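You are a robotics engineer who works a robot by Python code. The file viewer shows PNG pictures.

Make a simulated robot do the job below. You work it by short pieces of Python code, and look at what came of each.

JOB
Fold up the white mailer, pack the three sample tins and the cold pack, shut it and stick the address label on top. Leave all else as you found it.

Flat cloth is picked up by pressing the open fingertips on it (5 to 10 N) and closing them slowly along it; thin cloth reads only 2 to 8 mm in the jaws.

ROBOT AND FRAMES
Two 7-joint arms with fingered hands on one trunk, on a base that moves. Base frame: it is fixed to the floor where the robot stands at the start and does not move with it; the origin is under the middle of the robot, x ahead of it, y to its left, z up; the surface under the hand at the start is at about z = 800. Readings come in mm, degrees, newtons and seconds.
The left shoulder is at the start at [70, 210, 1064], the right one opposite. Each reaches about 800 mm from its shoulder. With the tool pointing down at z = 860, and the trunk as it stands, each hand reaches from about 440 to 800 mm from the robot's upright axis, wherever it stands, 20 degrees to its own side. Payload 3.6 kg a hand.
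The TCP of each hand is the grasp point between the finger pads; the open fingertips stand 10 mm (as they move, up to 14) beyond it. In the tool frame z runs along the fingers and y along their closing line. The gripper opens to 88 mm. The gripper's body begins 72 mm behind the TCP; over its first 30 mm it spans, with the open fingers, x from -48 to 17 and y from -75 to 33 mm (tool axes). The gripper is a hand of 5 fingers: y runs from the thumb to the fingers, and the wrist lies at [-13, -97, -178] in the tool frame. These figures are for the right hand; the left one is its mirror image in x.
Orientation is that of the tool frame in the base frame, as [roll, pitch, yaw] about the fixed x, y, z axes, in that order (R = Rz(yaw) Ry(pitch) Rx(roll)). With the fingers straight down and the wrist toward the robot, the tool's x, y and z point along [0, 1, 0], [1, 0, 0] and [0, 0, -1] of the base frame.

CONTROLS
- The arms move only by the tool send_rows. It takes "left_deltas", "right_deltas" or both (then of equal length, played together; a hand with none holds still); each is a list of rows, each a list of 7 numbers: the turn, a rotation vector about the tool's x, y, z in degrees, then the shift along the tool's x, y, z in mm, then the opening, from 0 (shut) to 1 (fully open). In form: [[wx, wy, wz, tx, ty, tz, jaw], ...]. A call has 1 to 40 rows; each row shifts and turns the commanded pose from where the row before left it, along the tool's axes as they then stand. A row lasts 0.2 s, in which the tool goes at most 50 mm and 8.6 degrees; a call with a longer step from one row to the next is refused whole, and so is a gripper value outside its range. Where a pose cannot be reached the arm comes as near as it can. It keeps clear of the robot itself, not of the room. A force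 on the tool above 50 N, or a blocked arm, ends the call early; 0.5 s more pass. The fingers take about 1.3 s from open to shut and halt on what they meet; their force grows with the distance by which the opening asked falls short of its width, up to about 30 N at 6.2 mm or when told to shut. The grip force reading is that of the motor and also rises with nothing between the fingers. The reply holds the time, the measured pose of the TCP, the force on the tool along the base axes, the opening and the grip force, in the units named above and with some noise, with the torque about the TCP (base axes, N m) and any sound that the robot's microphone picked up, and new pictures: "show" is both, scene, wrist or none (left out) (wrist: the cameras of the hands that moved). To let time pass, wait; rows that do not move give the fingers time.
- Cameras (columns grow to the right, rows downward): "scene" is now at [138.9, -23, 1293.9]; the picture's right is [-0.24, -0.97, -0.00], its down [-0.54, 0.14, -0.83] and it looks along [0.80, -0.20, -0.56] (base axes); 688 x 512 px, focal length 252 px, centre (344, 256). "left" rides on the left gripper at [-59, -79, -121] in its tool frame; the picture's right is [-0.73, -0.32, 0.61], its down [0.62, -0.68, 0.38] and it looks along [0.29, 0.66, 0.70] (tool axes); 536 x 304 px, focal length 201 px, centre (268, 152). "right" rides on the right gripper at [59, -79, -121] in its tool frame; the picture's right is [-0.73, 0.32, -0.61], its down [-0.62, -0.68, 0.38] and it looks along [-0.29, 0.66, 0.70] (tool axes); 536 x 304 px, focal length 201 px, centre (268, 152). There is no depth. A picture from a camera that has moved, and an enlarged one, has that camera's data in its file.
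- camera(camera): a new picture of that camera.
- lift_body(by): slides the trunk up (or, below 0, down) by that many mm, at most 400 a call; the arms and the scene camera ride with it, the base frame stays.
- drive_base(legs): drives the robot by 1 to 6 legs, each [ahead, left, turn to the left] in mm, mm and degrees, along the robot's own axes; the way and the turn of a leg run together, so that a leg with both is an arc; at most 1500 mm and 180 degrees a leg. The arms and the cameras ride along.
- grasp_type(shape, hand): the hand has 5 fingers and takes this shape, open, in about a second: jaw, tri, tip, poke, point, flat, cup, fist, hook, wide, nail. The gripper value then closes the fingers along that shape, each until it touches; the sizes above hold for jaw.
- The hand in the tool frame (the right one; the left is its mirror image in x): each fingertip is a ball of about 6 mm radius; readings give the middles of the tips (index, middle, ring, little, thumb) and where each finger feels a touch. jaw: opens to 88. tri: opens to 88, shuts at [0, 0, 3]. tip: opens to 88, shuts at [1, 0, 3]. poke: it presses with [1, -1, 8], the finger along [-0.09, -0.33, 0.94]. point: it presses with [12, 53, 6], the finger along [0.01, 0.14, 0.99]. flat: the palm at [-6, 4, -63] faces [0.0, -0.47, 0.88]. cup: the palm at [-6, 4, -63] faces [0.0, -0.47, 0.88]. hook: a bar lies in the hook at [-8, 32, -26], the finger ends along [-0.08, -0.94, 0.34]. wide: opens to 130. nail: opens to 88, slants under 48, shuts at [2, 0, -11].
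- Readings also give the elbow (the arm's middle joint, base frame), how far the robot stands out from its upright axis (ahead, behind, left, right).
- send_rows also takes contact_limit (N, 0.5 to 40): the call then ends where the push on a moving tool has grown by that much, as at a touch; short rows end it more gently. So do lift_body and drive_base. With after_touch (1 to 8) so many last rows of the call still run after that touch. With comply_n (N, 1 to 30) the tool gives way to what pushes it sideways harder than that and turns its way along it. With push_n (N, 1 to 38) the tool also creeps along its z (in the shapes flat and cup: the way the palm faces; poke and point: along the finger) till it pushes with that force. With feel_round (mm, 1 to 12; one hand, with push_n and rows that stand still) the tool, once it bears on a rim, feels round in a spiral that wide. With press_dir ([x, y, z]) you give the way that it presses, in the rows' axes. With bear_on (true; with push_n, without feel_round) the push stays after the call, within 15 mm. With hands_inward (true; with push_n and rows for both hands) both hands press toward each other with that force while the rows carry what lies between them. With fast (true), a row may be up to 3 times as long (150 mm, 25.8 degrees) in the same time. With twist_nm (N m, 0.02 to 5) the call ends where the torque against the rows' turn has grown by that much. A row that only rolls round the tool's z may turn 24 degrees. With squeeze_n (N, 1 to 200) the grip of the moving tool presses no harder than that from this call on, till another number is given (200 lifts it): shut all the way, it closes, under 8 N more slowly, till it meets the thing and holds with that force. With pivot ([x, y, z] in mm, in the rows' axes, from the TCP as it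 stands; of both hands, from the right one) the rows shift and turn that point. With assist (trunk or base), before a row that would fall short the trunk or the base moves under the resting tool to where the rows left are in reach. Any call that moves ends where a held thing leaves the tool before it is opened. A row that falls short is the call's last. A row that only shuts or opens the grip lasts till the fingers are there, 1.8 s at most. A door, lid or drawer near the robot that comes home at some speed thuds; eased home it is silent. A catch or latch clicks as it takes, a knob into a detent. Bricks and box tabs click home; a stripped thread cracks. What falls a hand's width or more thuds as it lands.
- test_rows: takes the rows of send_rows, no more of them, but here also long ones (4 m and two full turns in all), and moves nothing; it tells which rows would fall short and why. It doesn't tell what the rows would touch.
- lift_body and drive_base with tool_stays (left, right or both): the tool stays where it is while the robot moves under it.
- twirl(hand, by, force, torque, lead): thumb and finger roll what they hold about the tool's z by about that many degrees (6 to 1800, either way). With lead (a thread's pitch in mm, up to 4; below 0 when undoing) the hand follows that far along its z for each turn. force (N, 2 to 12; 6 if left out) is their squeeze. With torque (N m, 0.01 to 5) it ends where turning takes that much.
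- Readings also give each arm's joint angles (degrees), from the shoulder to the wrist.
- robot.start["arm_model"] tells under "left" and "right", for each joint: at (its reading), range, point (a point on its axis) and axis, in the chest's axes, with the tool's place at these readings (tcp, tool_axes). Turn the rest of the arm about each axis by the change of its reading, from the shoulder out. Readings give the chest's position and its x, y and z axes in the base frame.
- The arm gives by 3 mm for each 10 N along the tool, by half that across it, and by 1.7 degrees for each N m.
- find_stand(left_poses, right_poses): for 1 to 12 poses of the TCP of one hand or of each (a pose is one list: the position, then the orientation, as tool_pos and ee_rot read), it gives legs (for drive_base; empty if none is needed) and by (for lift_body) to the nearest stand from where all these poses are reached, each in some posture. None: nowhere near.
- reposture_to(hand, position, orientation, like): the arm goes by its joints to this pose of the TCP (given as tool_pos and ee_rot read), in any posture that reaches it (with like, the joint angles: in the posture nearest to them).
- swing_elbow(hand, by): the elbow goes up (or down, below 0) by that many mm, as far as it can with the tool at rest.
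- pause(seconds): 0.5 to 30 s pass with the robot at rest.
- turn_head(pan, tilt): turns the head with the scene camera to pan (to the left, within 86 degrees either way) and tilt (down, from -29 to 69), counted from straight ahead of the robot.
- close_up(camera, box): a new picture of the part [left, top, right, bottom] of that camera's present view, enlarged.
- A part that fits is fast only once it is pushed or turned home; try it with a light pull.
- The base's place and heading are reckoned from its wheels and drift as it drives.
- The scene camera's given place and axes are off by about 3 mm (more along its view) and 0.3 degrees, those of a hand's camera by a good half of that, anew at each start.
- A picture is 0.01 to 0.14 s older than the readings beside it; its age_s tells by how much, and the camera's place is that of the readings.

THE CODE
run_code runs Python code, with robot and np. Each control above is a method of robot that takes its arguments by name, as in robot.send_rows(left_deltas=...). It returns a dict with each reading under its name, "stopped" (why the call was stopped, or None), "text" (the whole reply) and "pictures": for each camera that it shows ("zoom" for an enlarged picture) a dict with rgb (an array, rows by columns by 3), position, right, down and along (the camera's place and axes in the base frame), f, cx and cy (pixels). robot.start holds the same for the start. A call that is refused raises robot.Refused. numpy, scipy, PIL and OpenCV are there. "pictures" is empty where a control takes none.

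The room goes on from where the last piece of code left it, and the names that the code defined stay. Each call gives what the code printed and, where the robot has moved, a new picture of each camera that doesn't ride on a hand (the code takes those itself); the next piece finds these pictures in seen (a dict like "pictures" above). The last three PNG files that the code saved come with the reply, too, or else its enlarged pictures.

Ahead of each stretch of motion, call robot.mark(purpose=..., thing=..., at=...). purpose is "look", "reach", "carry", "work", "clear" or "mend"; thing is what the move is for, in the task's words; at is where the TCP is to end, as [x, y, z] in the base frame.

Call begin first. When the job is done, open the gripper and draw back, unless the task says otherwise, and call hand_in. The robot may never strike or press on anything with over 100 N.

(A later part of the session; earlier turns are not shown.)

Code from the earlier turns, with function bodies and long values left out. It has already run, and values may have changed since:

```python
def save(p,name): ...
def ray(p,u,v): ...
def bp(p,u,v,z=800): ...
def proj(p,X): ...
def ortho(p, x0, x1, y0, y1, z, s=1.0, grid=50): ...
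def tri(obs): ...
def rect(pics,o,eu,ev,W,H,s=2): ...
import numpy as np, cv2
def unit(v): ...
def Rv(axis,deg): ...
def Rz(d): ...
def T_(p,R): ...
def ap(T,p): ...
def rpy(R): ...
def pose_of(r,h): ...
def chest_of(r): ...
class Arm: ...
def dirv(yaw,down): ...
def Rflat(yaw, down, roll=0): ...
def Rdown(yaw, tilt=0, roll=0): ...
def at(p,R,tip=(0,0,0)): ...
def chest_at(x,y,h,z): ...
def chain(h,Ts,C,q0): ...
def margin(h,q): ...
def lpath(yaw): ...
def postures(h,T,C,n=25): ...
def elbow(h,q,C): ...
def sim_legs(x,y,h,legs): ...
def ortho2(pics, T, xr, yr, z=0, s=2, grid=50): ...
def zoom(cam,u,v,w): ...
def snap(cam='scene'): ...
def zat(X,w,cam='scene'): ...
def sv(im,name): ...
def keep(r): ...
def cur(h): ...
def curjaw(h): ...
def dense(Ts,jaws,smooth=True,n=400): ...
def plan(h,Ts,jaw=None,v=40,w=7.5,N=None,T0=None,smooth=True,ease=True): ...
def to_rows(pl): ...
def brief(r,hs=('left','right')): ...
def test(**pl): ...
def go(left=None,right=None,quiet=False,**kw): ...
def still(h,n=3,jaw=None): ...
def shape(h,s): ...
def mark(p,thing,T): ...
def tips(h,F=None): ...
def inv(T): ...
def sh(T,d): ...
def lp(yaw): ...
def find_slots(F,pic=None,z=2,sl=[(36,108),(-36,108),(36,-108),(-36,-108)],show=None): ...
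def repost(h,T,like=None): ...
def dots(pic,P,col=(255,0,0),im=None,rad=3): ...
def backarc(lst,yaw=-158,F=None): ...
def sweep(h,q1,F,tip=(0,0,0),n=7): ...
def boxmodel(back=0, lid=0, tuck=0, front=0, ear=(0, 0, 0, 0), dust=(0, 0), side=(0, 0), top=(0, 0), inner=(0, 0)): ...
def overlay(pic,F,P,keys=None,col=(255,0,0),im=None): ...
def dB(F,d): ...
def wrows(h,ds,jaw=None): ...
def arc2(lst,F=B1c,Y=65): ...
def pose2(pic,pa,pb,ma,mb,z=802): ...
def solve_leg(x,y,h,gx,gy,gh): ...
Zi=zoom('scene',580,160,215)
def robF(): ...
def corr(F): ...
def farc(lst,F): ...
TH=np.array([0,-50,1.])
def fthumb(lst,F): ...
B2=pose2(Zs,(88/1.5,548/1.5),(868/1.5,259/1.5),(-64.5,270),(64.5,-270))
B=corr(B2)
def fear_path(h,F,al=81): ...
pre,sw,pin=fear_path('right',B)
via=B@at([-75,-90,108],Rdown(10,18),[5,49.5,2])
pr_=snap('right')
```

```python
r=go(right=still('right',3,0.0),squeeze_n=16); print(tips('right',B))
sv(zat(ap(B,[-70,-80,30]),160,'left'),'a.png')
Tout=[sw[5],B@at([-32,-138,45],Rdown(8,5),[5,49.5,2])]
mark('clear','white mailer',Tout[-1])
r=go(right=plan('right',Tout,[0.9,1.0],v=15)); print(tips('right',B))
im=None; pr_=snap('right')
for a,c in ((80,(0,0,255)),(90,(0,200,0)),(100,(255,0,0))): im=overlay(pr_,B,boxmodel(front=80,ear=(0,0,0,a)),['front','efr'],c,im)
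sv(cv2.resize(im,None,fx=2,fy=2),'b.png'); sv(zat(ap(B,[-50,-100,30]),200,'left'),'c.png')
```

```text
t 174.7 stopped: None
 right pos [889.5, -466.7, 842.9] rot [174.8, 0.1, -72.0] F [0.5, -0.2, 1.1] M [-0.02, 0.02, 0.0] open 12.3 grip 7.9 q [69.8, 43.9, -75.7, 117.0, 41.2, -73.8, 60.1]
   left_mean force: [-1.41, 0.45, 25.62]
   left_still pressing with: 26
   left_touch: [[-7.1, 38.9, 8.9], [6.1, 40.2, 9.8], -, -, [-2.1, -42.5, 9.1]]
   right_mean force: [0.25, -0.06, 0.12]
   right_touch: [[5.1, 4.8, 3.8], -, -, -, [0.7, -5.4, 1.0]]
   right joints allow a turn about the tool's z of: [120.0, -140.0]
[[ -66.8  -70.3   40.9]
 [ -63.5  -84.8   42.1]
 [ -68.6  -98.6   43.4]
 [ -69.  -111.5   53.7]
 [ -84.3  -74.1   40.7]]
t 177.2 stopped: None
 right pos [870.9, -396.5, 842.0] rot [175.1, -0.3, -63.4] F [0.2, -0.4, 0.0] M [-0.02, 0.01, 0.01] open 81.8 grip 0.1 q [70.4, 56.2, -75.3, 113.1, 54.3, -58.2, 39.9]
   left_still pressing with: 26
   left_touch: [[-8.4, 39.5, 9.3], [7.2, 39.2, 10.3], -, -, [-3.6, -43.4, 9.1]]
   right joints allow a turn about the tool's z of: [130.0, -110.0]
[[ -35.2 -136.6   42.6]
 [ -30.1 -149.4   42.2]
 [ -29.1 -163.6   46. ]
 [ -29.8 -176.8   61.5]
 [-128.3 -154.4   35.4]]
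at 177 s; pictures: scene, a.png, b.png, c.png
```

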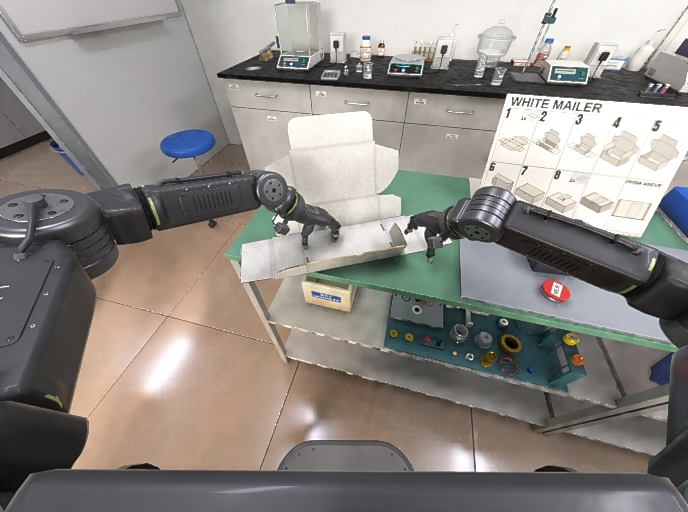

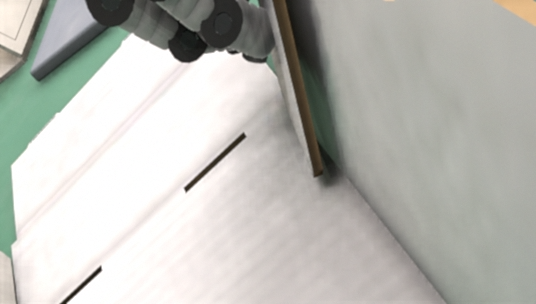

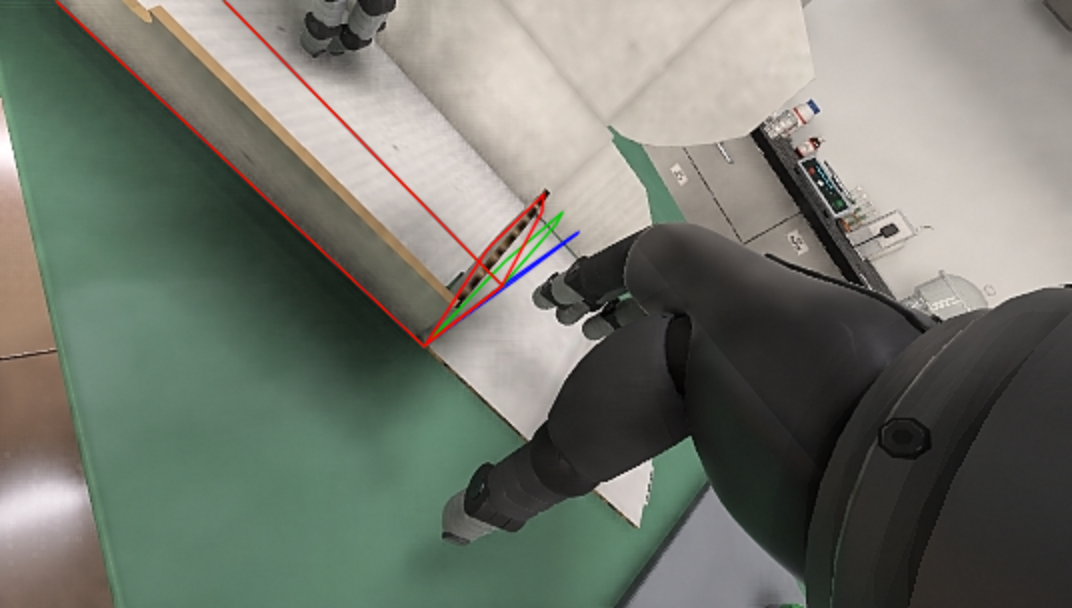

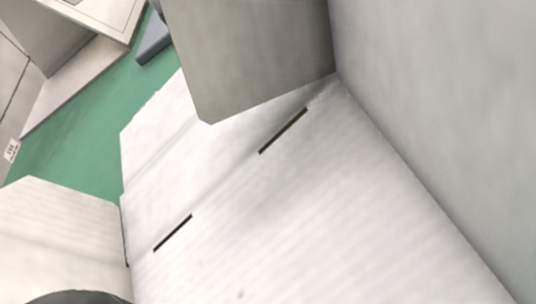

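```python
def Rside(h,zeta,pitch,roll=0):
    # hand lying level, pointing at the box's end; y (thumb->fingers) toward the back; roll>0 lowers the thumb
    sg=1 if h=='right' else -1
    z=dirv(sg*(90-zeta),pitch); y=dirv(-sg*zeta,0); R=np.c_[np.cross(y,z),y,z]
    return R@Rz(-sg*roll)
def bear_path(h,F,al=70,z0=(40,40,41,44,47,50,52),zs=(40,38,34,28,22,17,13)):
    sg=-1 if h=='right' else 1; a=np.radians(al)
    def P(s,Y,z): return [70+(z-2)/np.tan(a)-s/np.sin(a),sg*Y,z]
    out=[]
    for (phi,d,ro),z,ze in zip([(0,54,10),(25,52,10),(50,49,9),(75,46,7),(100,44,5),(125,44,2),(143,44,0)],z0,zs):
        p=np.radians(phi); s=d*np.sin(p)-8*np.cos(p); Y=114+d*np.cos(p)+8*np.sin(p)
        out.append(F@at(P(s,Y,z),Rside(h,ze,18,ro),TH))
    pre=[F@at(P(35,212,55),Rside(h,zs[0],35,10),TH),F@at(P(-22,205,42),Rside(h,zs[0],20,10),TH),F@at(P(-24,172,40),Rside(h,zs[0],18,10),TH)]
    pin=F@at([85,sg*74,52],Rside(h,10,18,0))
    return pre,out,pin
pre,sw,pin=bear_path('right',B)
print(inv(B)[:3,:3]@pre[2][:3,:3])
for T in (pre[2],sw[3],pin): print(ap(inv(B)@T,np.array(r['right_fingertips'])).round().tolist())
via=B@at([-40,-200,75],Rdown(15,5,35))
print(inv(B)[:3,:3]@via[:3,:3])
pl=plan('right',[via]+pre+sw+[pin],v=30); t=test(right=pl); C=chest_of(r)
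for T,(q,e,a) in list(zip(pl[0],chain('right',pl[0],C,r['right_joint angles'])))[::3]: print(ap(inv(B)@T,TH),q,round(e),elbow('right',q,inv(B)@C),ap(inv(B)@T,[-13,-97,-178]))
p=snap(); print('dispenser top',[ap(inv(B),bp(Zi,*uv,905)).round().tolist() for uv in [(200,433),(152,505)]])
```

```text
[[ 0.1  0.8  0.6]
 [ 0.3 -0.6  0.7]
 [ 0.9  0.2 -0.3]]
[[187.0, -225.0, 59.0], [189.0, -231.0, 47.0], [185.0, -239.0, 35.0], [174.0, -254.0, 28.0], [111.0, -171.0, 40.0]]
[[127.0, -172.0, 59.0], [130.0, -177.0, 46.0], [127.0, -185.0, 34.0], [118.0, -201.0, 27.0], [42.0, -133.0, 44.0]]
[[131.0, -77.0, 55.0], [134.0, -81.0, 42.0], [131.0, -89.0, 30.0], [127.0, -108.0, 23.0], [37.0, -63.0, 52.0]]
[[-0.2  1.  -0.1]
 [ 0.8  0.2  0.6]
 [ 0.6  0.1 -0.8]]
every row is in reach
right fingertips at the last pose, as now bent (base frame): [[692.0, -529.0, 855.0], [689.0, -526.0, 842.0], [687.0, -517.0, 830.0], [687.0, -498.0, 822.0], [786.0, -512.0, 851.0]]
[-129.3 -154.9   36.7] [ 72.9  56.6 -78.8 112.6  54.7 -56.4  40.7] 0 [-426.9 -347.3  212.1] [-188.8 -177.6  211. ]
[-119.3 -182.5   57.8] [ 73.7  58.3 -75.5  97.4  89.9 -50.   14.9] 0 [-434.3 -351.4  218.3] [-156.7 -259.3  222.5]
[ -75.  -211.9   68.4] [ 65.1  50.8 -61.4  73.6 114.  -54.2  -6.4] 0 [-409.3 -332.6  186.3] [-116.9 -338.3  197.6]
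[ -20.  -210.2   62.9] [ 59.8  47.5 -55.8  72.3 100.5 -39.4  14.4] 0 [-403.2 -321.8  164.4] [-110.9 -328.1  173.6]
[  48.6 -211.5   55.6] [ 61.5  41.7 -61.2  65.5  81.9 -22.4  44.3] 0 [-377.6 -302.4  158.3] [ -85.6 -305.3  142.9]
[ 111.6 -182.    40.4] [ 55.8  15.  -20.7  33.6 102.4 -29.   -8.9] 0 [-311.3 -199.7  118. ] [ -35.6 -288.9   76.9]
[  42.9 -141.2   42.7] [ 42.5  26.2 -28.8  63.8  96.  -29.3  13.9] 0 [-375.9 -238.7   73.2] [ -85.2 -270.3   79.6]
[ 47.8 -72.5  52.2] [ 52.9  16.7 -31.8  48.3 101.5 -46.9   7.8] 0 [-321.9 -201.6  103.3] [ -31.3 -234.6   95.3]
dispenser top [[-104.0, -411.0, 105.0], [-159.0, -327.0, 105.0]]
at 177 s; pictures: scene
```

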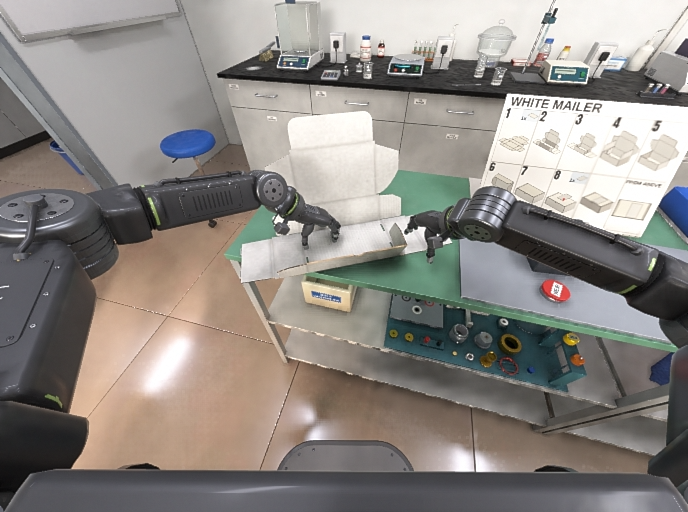

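```python
print([ap(inv(B2),bp(p,u,v,z)).round().tolist() for u,v,z in [(519,236,806),(534,271,806),(534,215,890),(552,250,890),(498,229,822)]])
def bear_path(h,F,al=70,z0=(40,40,41,44,47,50,52),zs=(40,38,34,28,22,17,13)):
    sg=-1 if h=='right' else 1; a=np.radians(al)
    def P(s,Y,z): return [70+(z-2)/np.tan(a)-s/np.sin(a),sg*Y,z]
    out=[]
    for (phi,d,ro,pi),z,ze in zip([(0,54,10,26),(25,52,10,26),(50,49,9,26),(75,46,7,25),(100,44,5,23),(125,44,2,21),(143,44,0,19)],z0,zs):
        p=np.radians(phi); s=d*np.sin(p)-8*np.cos(p); Y=114+d*np.cos(p)+8*np.sin(p)
        out.append(F@at(P(s,Y,z),Rside(h,ze,pi,ro),TH))
    pre=[F@at(P(35,212,55),Rside(h,zs[0],38,10),TH),F@at(P(-22,205,42),Rside(h,zs[0],28,10),TH),F@at(P(-22,172,40),Rside(h,zs[0],26,10),TH)]
    pin=F@at([85,sg*76,52],Rside(h,10,18,0))
    return pre,out,pin
pre,sw,pin=bear_path('right',B)
mark('reach','white mailer',pre[2])
r=go(right=plan('right',[via]+pre,v=32)); print(tips('right',B),ap(inv(B),r['right_elbow']))
sv(cv2.resize(overlay(snap('right'),B,boxmodel(back=66,front=75,ear=(0,0,0,100)),['back','ebr','base','dr']),None,fx=2,fy=2),'a.png')
sv(zat(ap(B,[80,-170,50]),200),'b.png')
```

```text
[[-87.0, -450.0, 6.0], [-198.0, -402.0, 6.0], [-99.0, -431.0, 90.0], [-205.0, -384.0, 90.0], [-63.0, -395.0, 22.0]]
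t 181.7 stopped: None
 right pos [639.9, -417.5, 848.6] rot [160.5, -62.0, -90.1] F [1.2, 0.2, -0.2] M [-0.01, 0.02, 0.0] open 81.4 grip 0.2 q [60.8, 26.8, -55.9, 47.0, 105.3, -16.3, 16.8]
   left_still pressing with: 26
   left_touch: [[-7.4, 39.0, 8.5], [7.7, 39.1, 8.9], -, -, [-2.5, -42.1, 8.6]]
   right joints allow a turn about the tool's z of: [0.0, 0.0]
[[ 187.4 -226.3   60.1]
 [ 185.9 -231.8   47.1]
 [ 181.9 -239.6   36.2]
 [ 169.8 -255.7   31.7]
 [ 106.  -170.6   40. ]] [-325.3 -249.1  140.5]
at 182 s; pictures: scene, a.png, b.png
```

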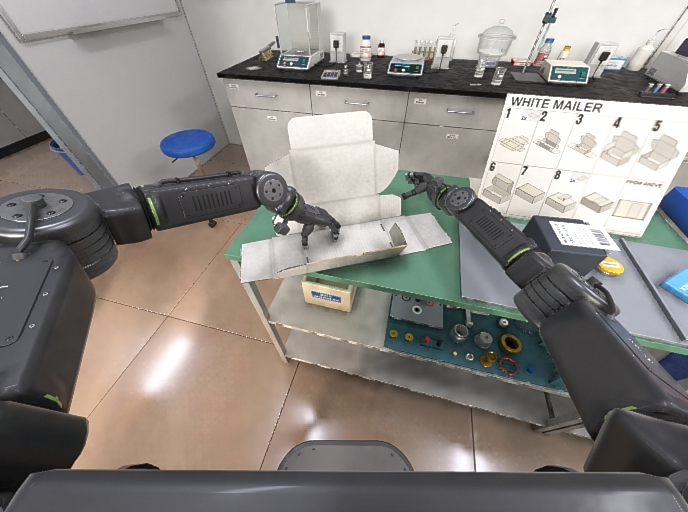

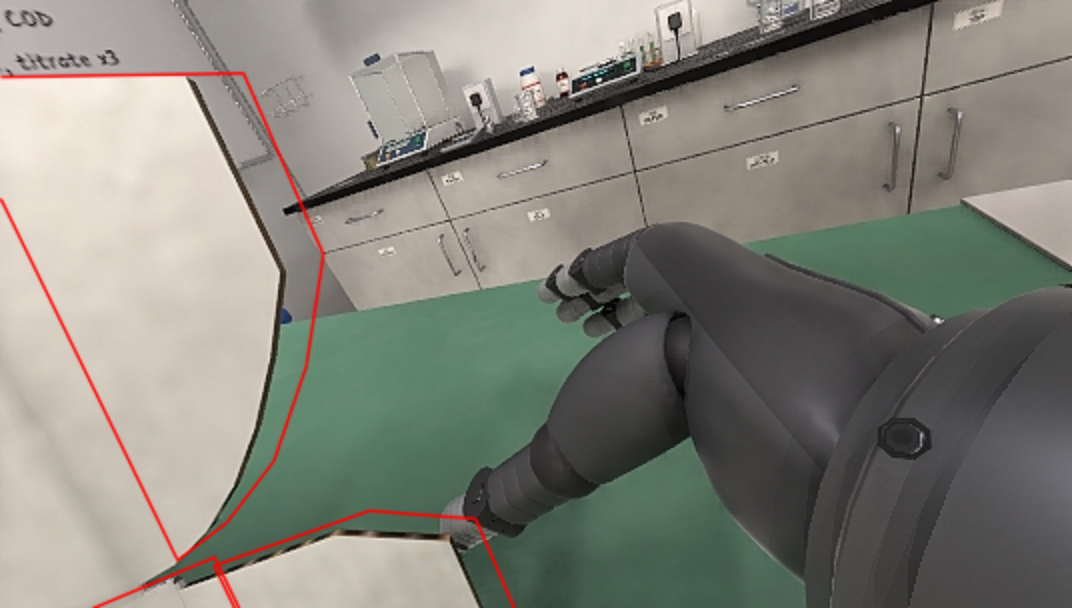

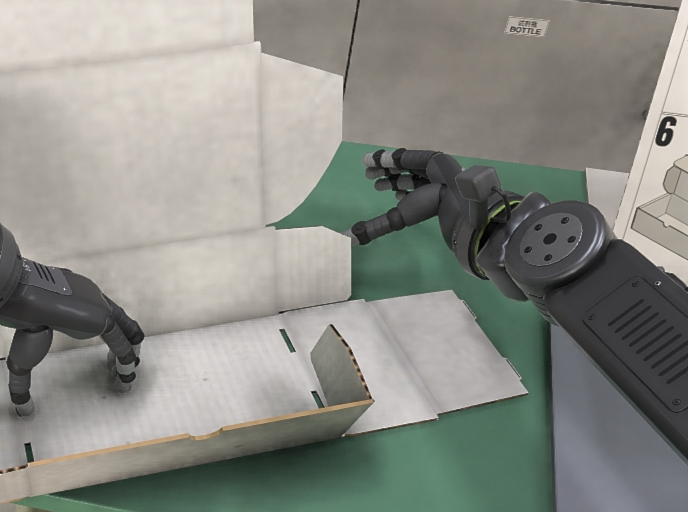

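```python
sw=[sh(T,dB(B,[0,4,0])) for T in sw]; pin=sh(pin,dB(B,[0,2,0]))
mark('work','white mailer',pin)
r=go(right=plan('right',sw,v=16)); print(tips('right',B),ap(inv(B),r['right_elbow']))
sv(zat(ap(B,[60,-100,50]),170),'b.png'); sv(cv2.resize(np.asarray(snap('right')['rgb']).astype(np.uint8),None,fx=2,fy=2),'a.png'); sv(snap('left'),'c.png')
```

```text
t 185.5 stopped: None
 right pos [714.1, -505.4, 851.7] rot [179.4, -71.1, -83.7] F [-0.7, 1.1, -0.3] M [0.05, 0.01, 0.04] open 77.9 grip 0.1 q [57.9, 22.8, -49.6, 48.9, 118.8, -38.7, 5.0]
   left_still pressing with: 26
   left_touch: [[-7.9, 39.2, 10.0], [7.2, 38.6, 8.6], -, -, [-2.9, -43.4, 8.4]]
   right_touch: [-, -, -, -, [1.2, -43.7, 6.9]]
   right joints allow a turn about the tool's z of: [70.0, -20.0]
[[ 152.5 -101.8   56.1]
 [ 151.7 -105.3   42.3]
 [ 149.8 -112.1   30.2]
 [ 144.5 -130.8   23.2]
 [  58.   -80.9   51.6]] [-319.7 -228.5  125.7]
at 187 s; pictures: scene, b.png, a.png, c.png
```

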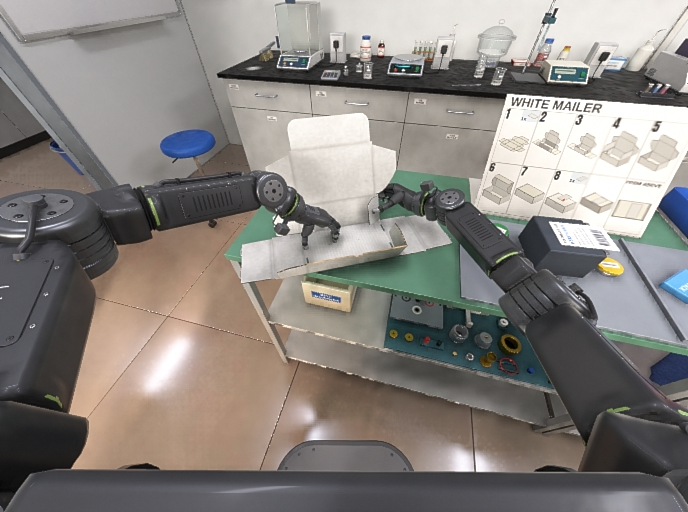

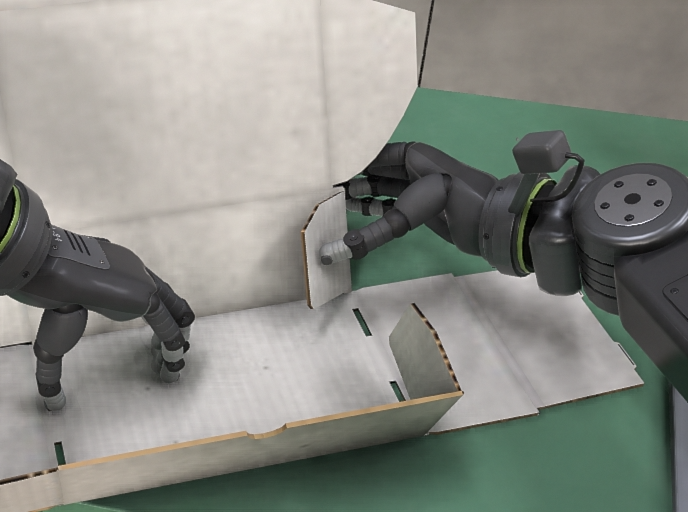

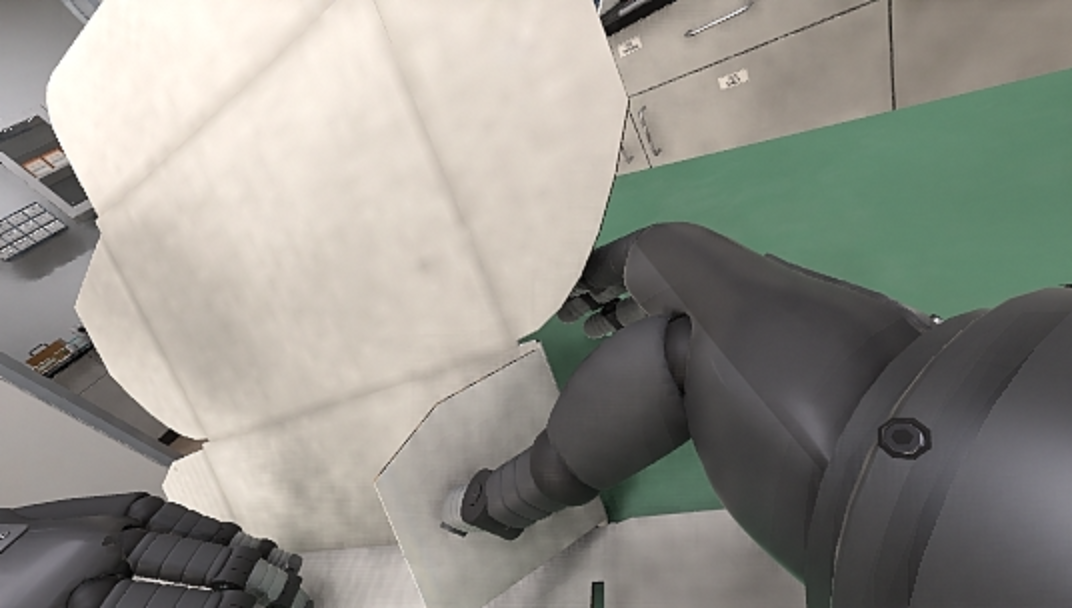

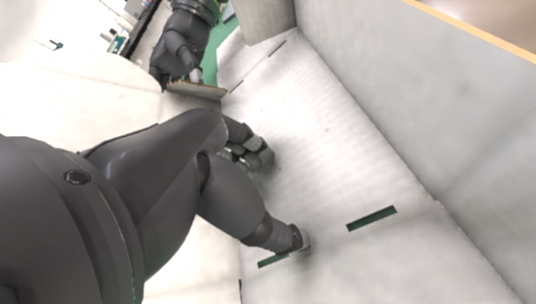

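```python
r=go(right=plan('right',[pin],0.3,v=8),squeeze_n=16,quiet=True)
r=go(right=still('right',3,0.12),squeeze_n=16); print(tips('right',B))
sv(zat(ap(B,[60,-100,50]),170),'a.png'); sv(cv2.resize(np.asarray(snap('right')['rgb']).astype(np.uint8),None,fx=2,fy=2),'b.png')
```

```text
t 191.4 stopped: None
 right pos [738.4, -519.0, 852.8] rot [-178.5, -72.2, -83.0] F [-1.8, 0.1, 0.6] M [-0.01, 0.0, 0.01] open 14.4 grip 7.5 q [55.4, 25.0, -50.4, 56.4, 118.1, -37.7, 8.4]
   left_mean force: [-0.29, 0.48, 25.44]
   left_still pressing with: 26
   left_touch: [[-7.9, 39.9, 8.9], [6.5, 38.7, 8.8], -, -, [-3.1, -43.0, 9.1]]
   right_mean force: [-0.81, 1.12, 0.02]
   right_touch: [[6.0, 0.7, 1.1], -, -, -, [0.2, -9.9, 3.0]]
   right joints allow a turn about the tool's z of: [80.0, -30.0]
[[ 89.9 -69.9  56.9]
 [ 91.9 -76.1  44.6]
 [ 88.1 -81.5  31.2]
 [ 86.6 -93.8  21.3]
 [ 70.3 -70.6  52.4]]
at 192 s; pictures: scene, a.png, b.png
```

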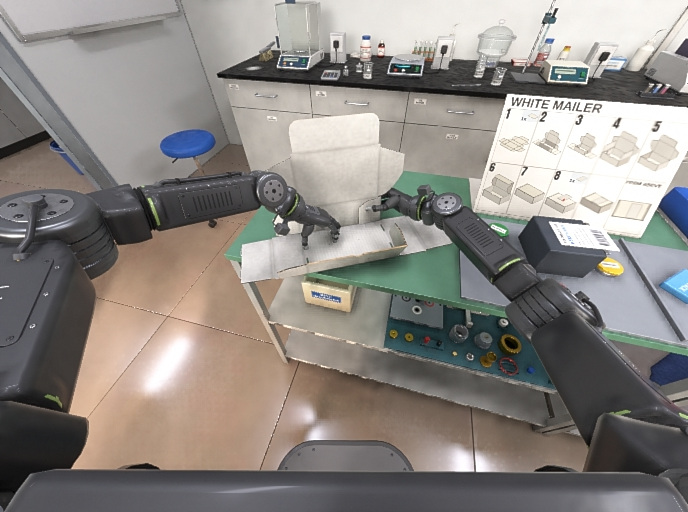

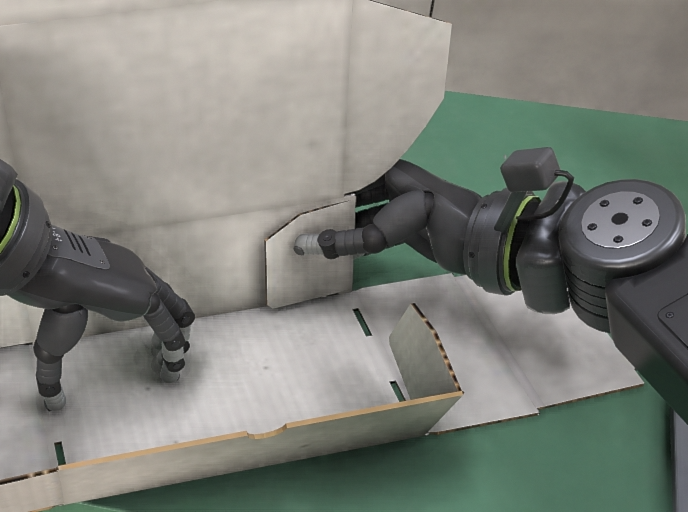

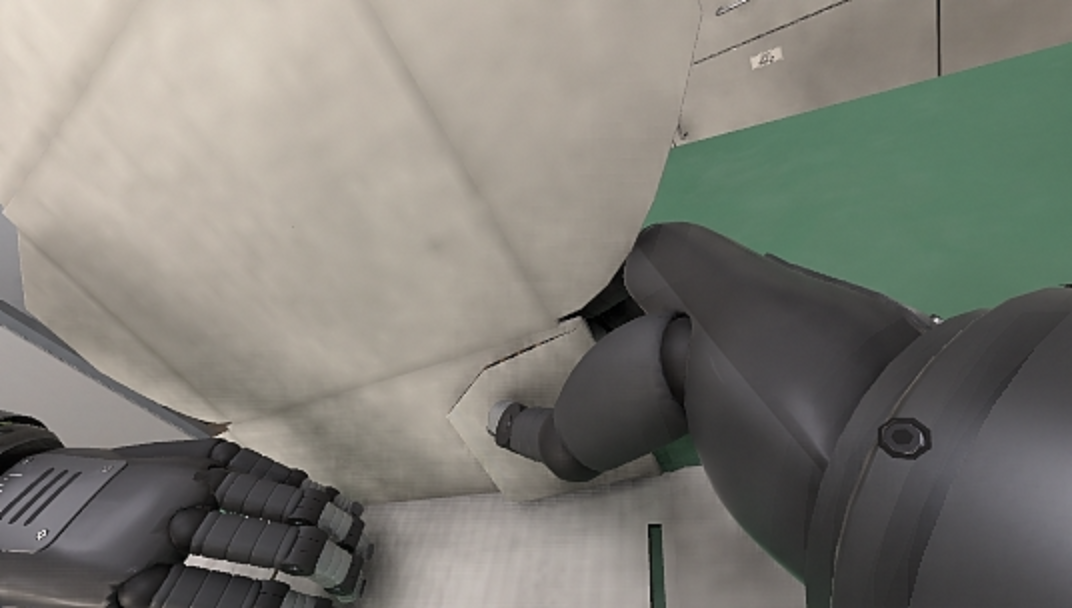

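```python
Rout=[B@at([92,-110,53],Rside('right',12,19)),B@at([88,-185,58],Rside('right',20,24)),B@at([20,-195,95],Rside('right',25,45)),B@at([-10,-110,125],Rdown(45,8,15)),B@at([-2,-25,75],Rdown(72)),B@at([0,-20,19],Rdown(75))]
preL,swL,pinL=fear_path('left',B,77)
Lv=[sh(cur('left'),[0,0,40]),B@at([5,95,110],Rdown(-60)),B@at([-70,160,110],Rdown(-30,5),[-5,49.5,2])]+preL
plR=plan('right',Rout,[0.85,1,0.9,0.75,0.75,0.75],v=32); plL=plan('left',Lv,[0.75,0.8,1,1,1],v=32)
test(right=plR); test(left=plan('left',Lv+swL+[pinL],v=30)); print(len(plR[0]),len(plL[0]))
```

```text
every row is in reach
right fingertips at the last pose, as now bent (base frame): [[840.0, -547.0, 816.0], [826.0, -549.0, 816.0], [812.0, -547.0, 818.0], [799.0, -549.0, 828.0], [834.0, -527.0, 816.0]]
left hand would fall short: row 12, 13 (row 12: joint 4 at its end (1 is at the shoulder); short by 26.0 mm and 7.0 degrees; another posture of the arm reaches the last pose; with assist the robot looks for a place from which the rows are in reach)
left fingertips at the last pose, as now bent (base frame): [[905.0, -618.0, 830.0], [906.0, -631.0, 831.0], [910.0, -645.0, 834.0], [916.0, -657.0, 846.0], [976.0, -599.0, 824.0]]
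27 16
at 192 s; pictures: scene
```

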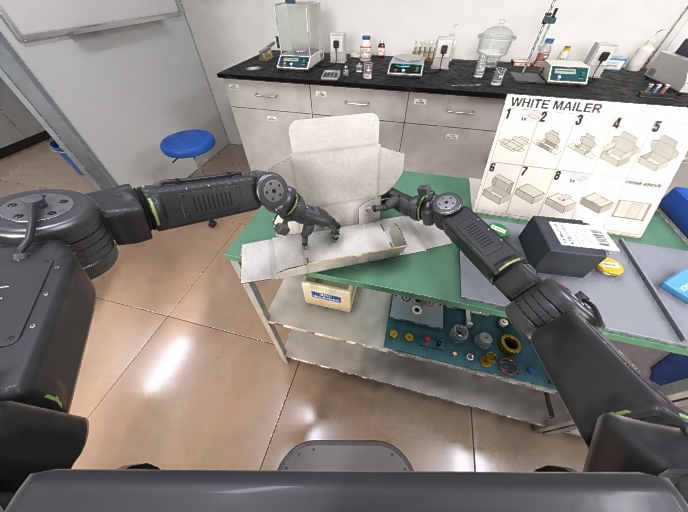

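```python
def fear_path(h,F,al=81,yaws=(38,34,27,19,11,5,0),tl=2):
    sg=-1 if h=='right' else 1; a=np.radians(al); IX=np.array([-5.*sg,49.5,2])
    def P(s,Y,z): return [-70-(z-2)/np.tan(a)+s/np.sin(a),sg*Y,z]
    out=[]
    for (phi,d,z),yaw in zip([(0,44,24),(25,46,24),(50,46,25),(75,46,29),(100,45,34),(125,45,39),(143,46,42)],yaws):
        p=np.radians(phi); s=d*np.sin(p)-8*np.cos(p)-(6 if phi==0 else 0); Y=114+d*np.cos(p)+8*np.sin(p)
        out.append(F@at(P(s,Y,z),Rdown(-sg*yaw,tl),IX))
    pre=[F@at(P(-26,156,92),Rdown(-sg*(yaws[0]+4),0),IX),F@at(P(-28,158,30),Rdown(-sg*yaws[0],tl),IX)]
    pin=F@at(P(0,75,44),Rdown(0,4))
    return pre,out,pin
preL,swL,pinL=fear_path('left',B,76)
Lv=[sh(cur('left'),[0,0,40]),B@at([5,95,105],Rdown(-65)),B@at([-65,150,105],Rdown(-50,0),[-5,49.5,2])]+preL
t=test(left=plan('left',Lv+swL+[pinL],v=30))
```

```text
every row is in reach
left fingertips at the last pose, as now bent (base frame): [[906.0, -618.0, 829.0], [907.0, -631.0, 831.0], [911.0, -645.0, 834.0], [916.0, -656.0, 846.0], [977.0, -598.0, 825.0]]
at 192 s; pictures: scene
```

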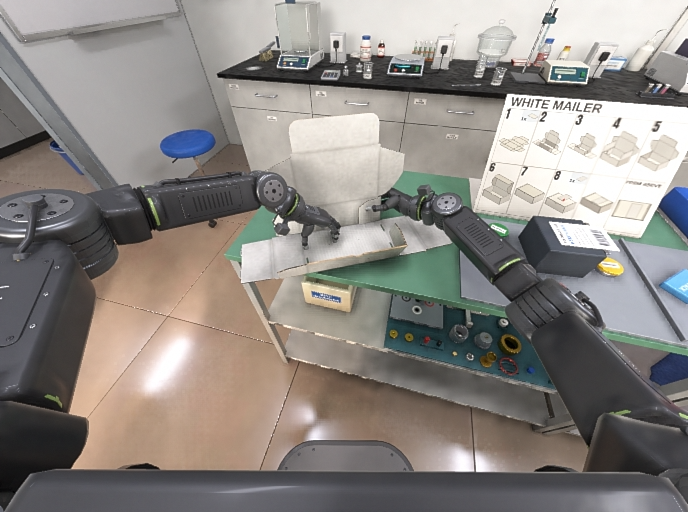

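```python
mark('clear','white mailer',Rout[1])
r=go(right=plan('right',Rout[:2],[0.85,1],v=22),quiet=True)
mark('reach','white mailer',Rout[-1])
T0L=sh(cur('left'),[0,0,-11])
r=go(right=plan('right',Rout[2:],[0.9,0.75,0.75,0.75],v=34),left=plan('left',Lv[:-1],[0.75,0.8,1,1],v=32,T0=T0L))
r=go(right=still('right',5),push_n=24,bear_on=True); print(tips('right',B),tips('left',B))
Zs=zat(ap(B,[0,0,20]),250); sv(cv2.resize(overlay(Zs,B2,boxmodel(back=68,lid=2,front=75,ear=(0,97,0,100))),None,fx=1.5,fy=1.5),'a.png')
sv(cv2.resize(overlay(snap('right'),B,boxmodel(back=68,lid=2,front=75,ear=(0,97,0,100))),None,fx=2,fy=2),'b.png')
sv(cv2.resize(overlay(snap('left'),B,boxmodel(back=68,lid=2,front=75,ear=(0,97,0,100))),None,fx=2,fy=2),'c.png')
```

```text
t 199.5 stopped: None
 left pos [1046.4, -700.6, 893.3] rot [-179.9, 0.2, -113.8] F [0.0, -0.2, 0.0] M [0.0, 0.01, 0.03] open 86.5 grip 0.0 q [119.4, 63.2, -119.2, 144.2, 62.7, -56.5, 62.0]
 right pos [832.5, -540.8, 817.1] rot [180.0, 0.0, 3.4] F [-0.1, 0.0, -0.2] M [0.02, 0.0, -0.01] open 66.8 grip 0.0 q [75.1, 21.3, -75.2, 63.6, 102.6, -68.1, -53.9]
   left joints allow a turn about the tool's z of: [150.0, 0.0]
   right joints allow a turn about the tool's z of: [160.0, -20.0]
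t 201.1 stopped: None
 right pos [834.3, -543.6, 811.9] rot [179.4, 0.4, 3.3] F [0.5, 0.6, 23.7] M [-0.09, 0.06, -0.05] open 66.9 grip 0.1 q [74.2, 20.9, -74.8, 62.8, 102.3, -67.4, -54.9]
   left_mean force: [0.19, 0.08, 0.21]
   right_mean force: [-0.51, 0.52, 15.61]
   right_still pressing with: 24
   right_touch: [-, [-6.7, 37.9, 9.0], -, -, [3.5, -46.5, 9.5]]
   right joints allow a turn about the tool's z of: [160.0, -20.0]
[[  5.6  19.4   9.4]
 [ 19.8  14.1   9.8]
 [ 32.8  11.8  12. ]
 [ 45.4   7.8  24.1]
 [ -9.5 -59.2   8.6]] [[-119.6  161.7   91.5]
 [-108.3  169.6   91.3]
 [ -99.   179.4   94.6]
 [ -90.9  190.5  110.1]
 [-188.6  229.3   93.4]]
at 201 s; pictures: scene, a.png, b.png, c.png
```

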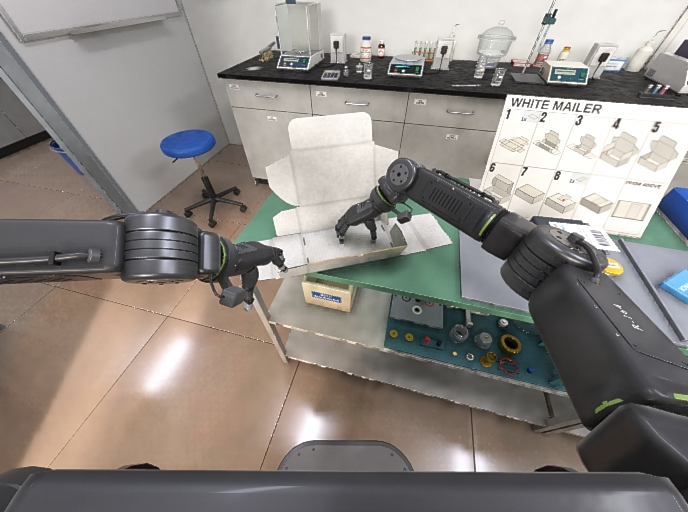

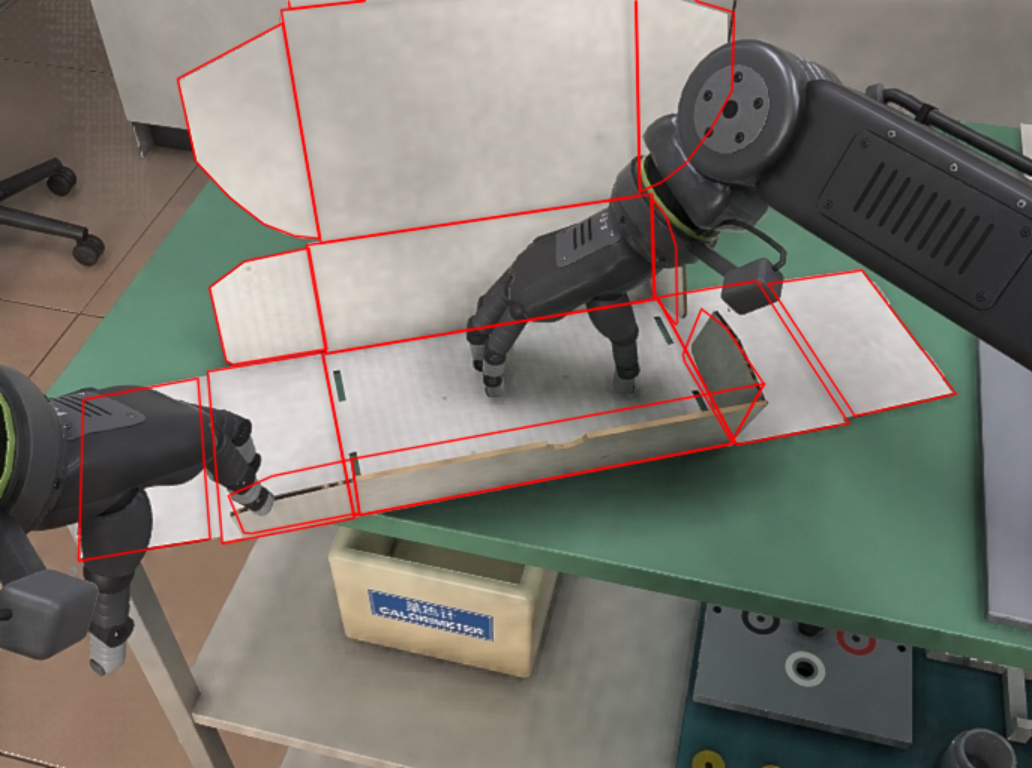

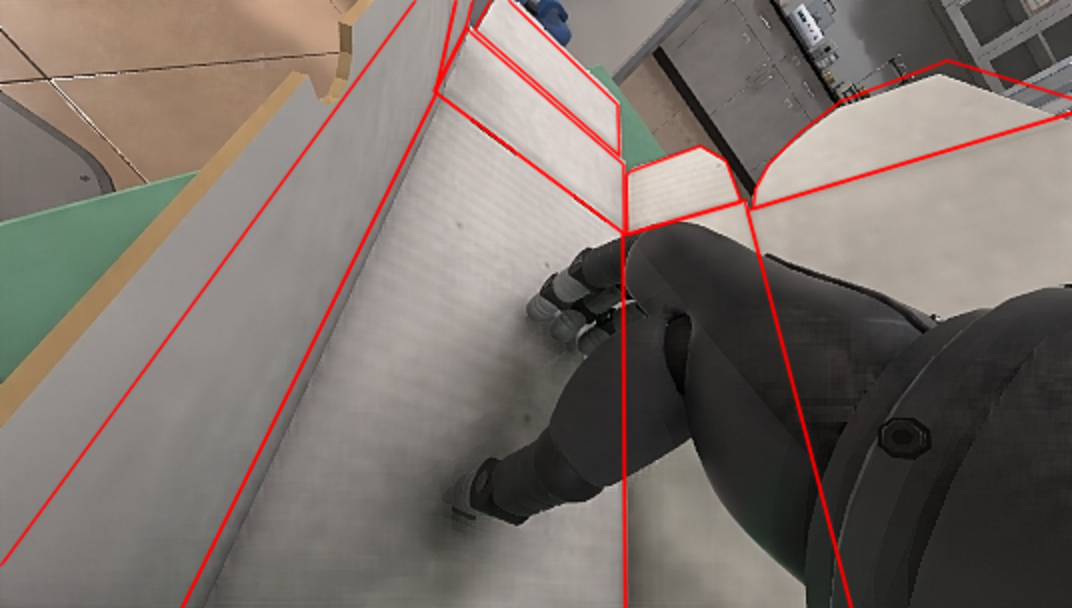

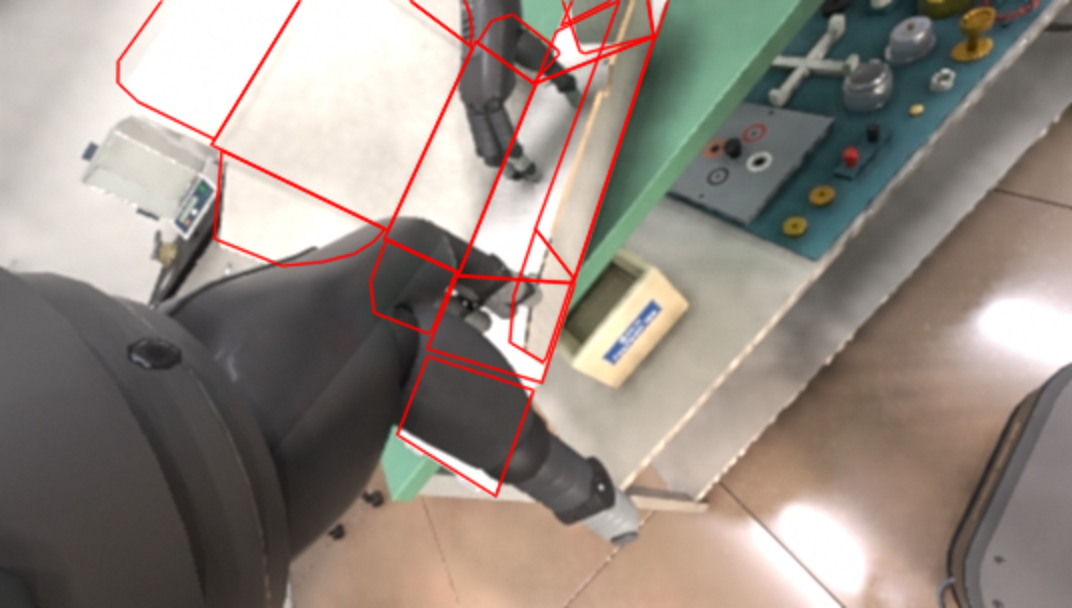

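```python
def edge_fit(pic,F,fn,vals,key,seg,half=3):
    g=cv2.GaussianBlur(np.asarray(pic['rgb']).astype(np.float32),(0,0),1.0); sc=[]
    for v in vals:
        P=fn(v)[key]; a,b=P[seg[0]],P[seg[1]]; pts=ap(F,a+(b-a)*np.linspace(seg[2],seg[3],60)[:,None]); uv=proj(pic,pts)
        t=unit(uv[-1]-uv[0]); n=np.array([-t[1],t[0]])
        s=lambda q: cv2.remap(g,(q[:,0]-.5).astype(np.float32)[None],(q[:,1]-.5).astype(np.float32)[None],cv2.INTER_LINEAR)[0]
        sc.append(np.linalg.norm((s(uv+n*half)-s(uv-n*half)).mean(0)))
    return vals[int(np.argmax(sc))]
for s in (0,10,20,30):
    if s: r=keep(robot.pause(seconds=s))
    pr_=snap('right')
    print(r['time_s'],edge_fit(pr_,B,lambda a:boxmodel(front=a),np.arange(50,85,0.5),'front',(1,2,0.22,0.42)))
Zs=zat(ap(B,[0,0,20]),250); sv(cv2.resize(overlay(Zs,B2,boxmodel(back=66,lid=2,front=63,ear=(0,85,0,85))),None,fx=1.5,fy=1.5),'a.png')
sv(cv2.resize(overlay(pr_,B,boxmodel(back=66,lid=2,front=63)),None,fx=2,fy=2),'b.png')
```

```text
201.1 69.0
211.1 67.5
231.1 68.0
261.1 65.5
at 261 s; pictures: scene, a.png, b.png
```

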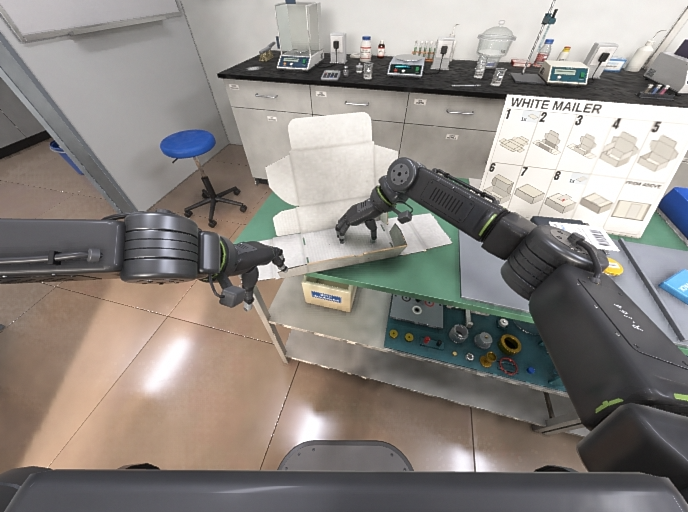

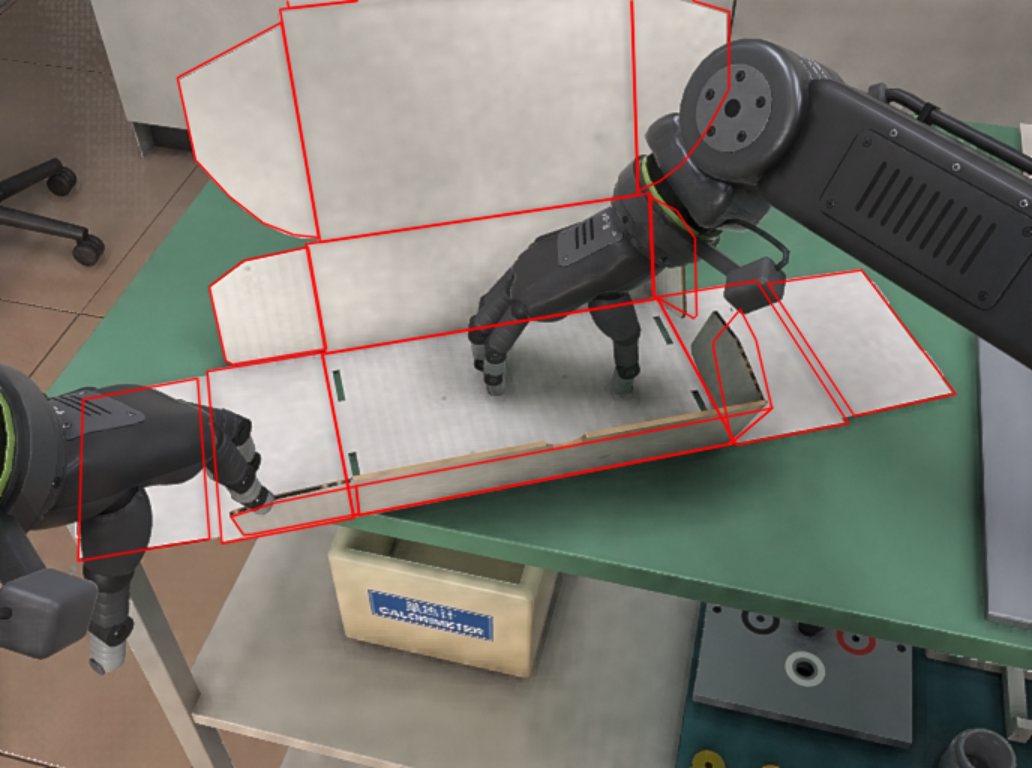

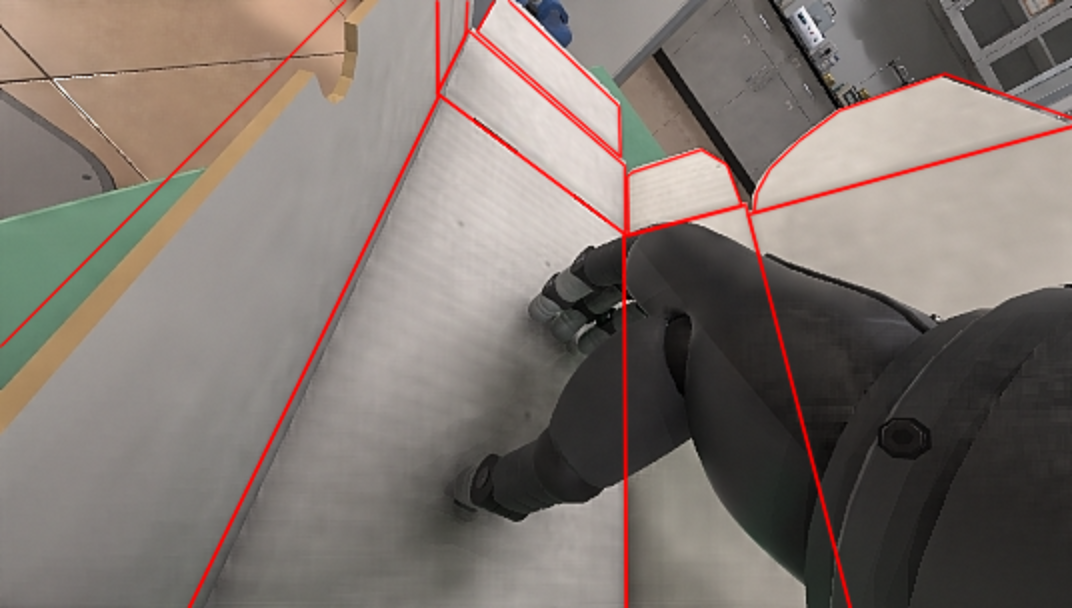

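```python
preL,swL,pinL=fear_path('left',B,70)
IXL=np.array([-5,49.5,2])
pinL=B@at([-79,76,44],Rdown(0,4))
mark('work','white mailer',pinL)
r=go(left=plan('left',[B@at([-121,158,60],Rdown(-40,1),IXL),B@at([-110,157,28],Rdown(-38,2),IXL)]+swL,v=17)); print(tips('left',B))
sv(cv2.resize(np.asarray(snap('left')['rgb']).astype(np.uint8),None,fx=2,fy=2),'a.png'); sv(zat(ap(B,[-60,100,40]),170),'b.png')
```

```text
t 262.2 stopped: None
 left pos [1045.3, -699.8, 886.3] rot [180.0, 0.0, -113.4] F [0.1, 0.6, 0.3] M [-0.01, -0.03, 0.01] open 86.5 grip 0.1 q [117.6, 62.4, -119.6, 143.8, 60.1, -56.3, 63.7]
   left hand out of reach, approached as far as the arm can: row 2 (row 2: joint 4 at its end (1 is at the shoulder); short by 18.0 mm and 1.0 degrees)
   right_still pressing with: 24
   right_touch: [-, [-6.9, 40.3, 10.4], -, -, [3.0, -44.6, 9.4]]
   left joints allow a turn about the tool's z of: [160.0, 0.0]
[[-117.7  161.    83.2]
 [-106.4  169.    83. ]
 [ -97.2  178.9   86.4]
 [ -89.2  190.   101.9]
 [-187.1  228.2   85.1]]
at 262 s; pictures: scene, a.png, b.png
```

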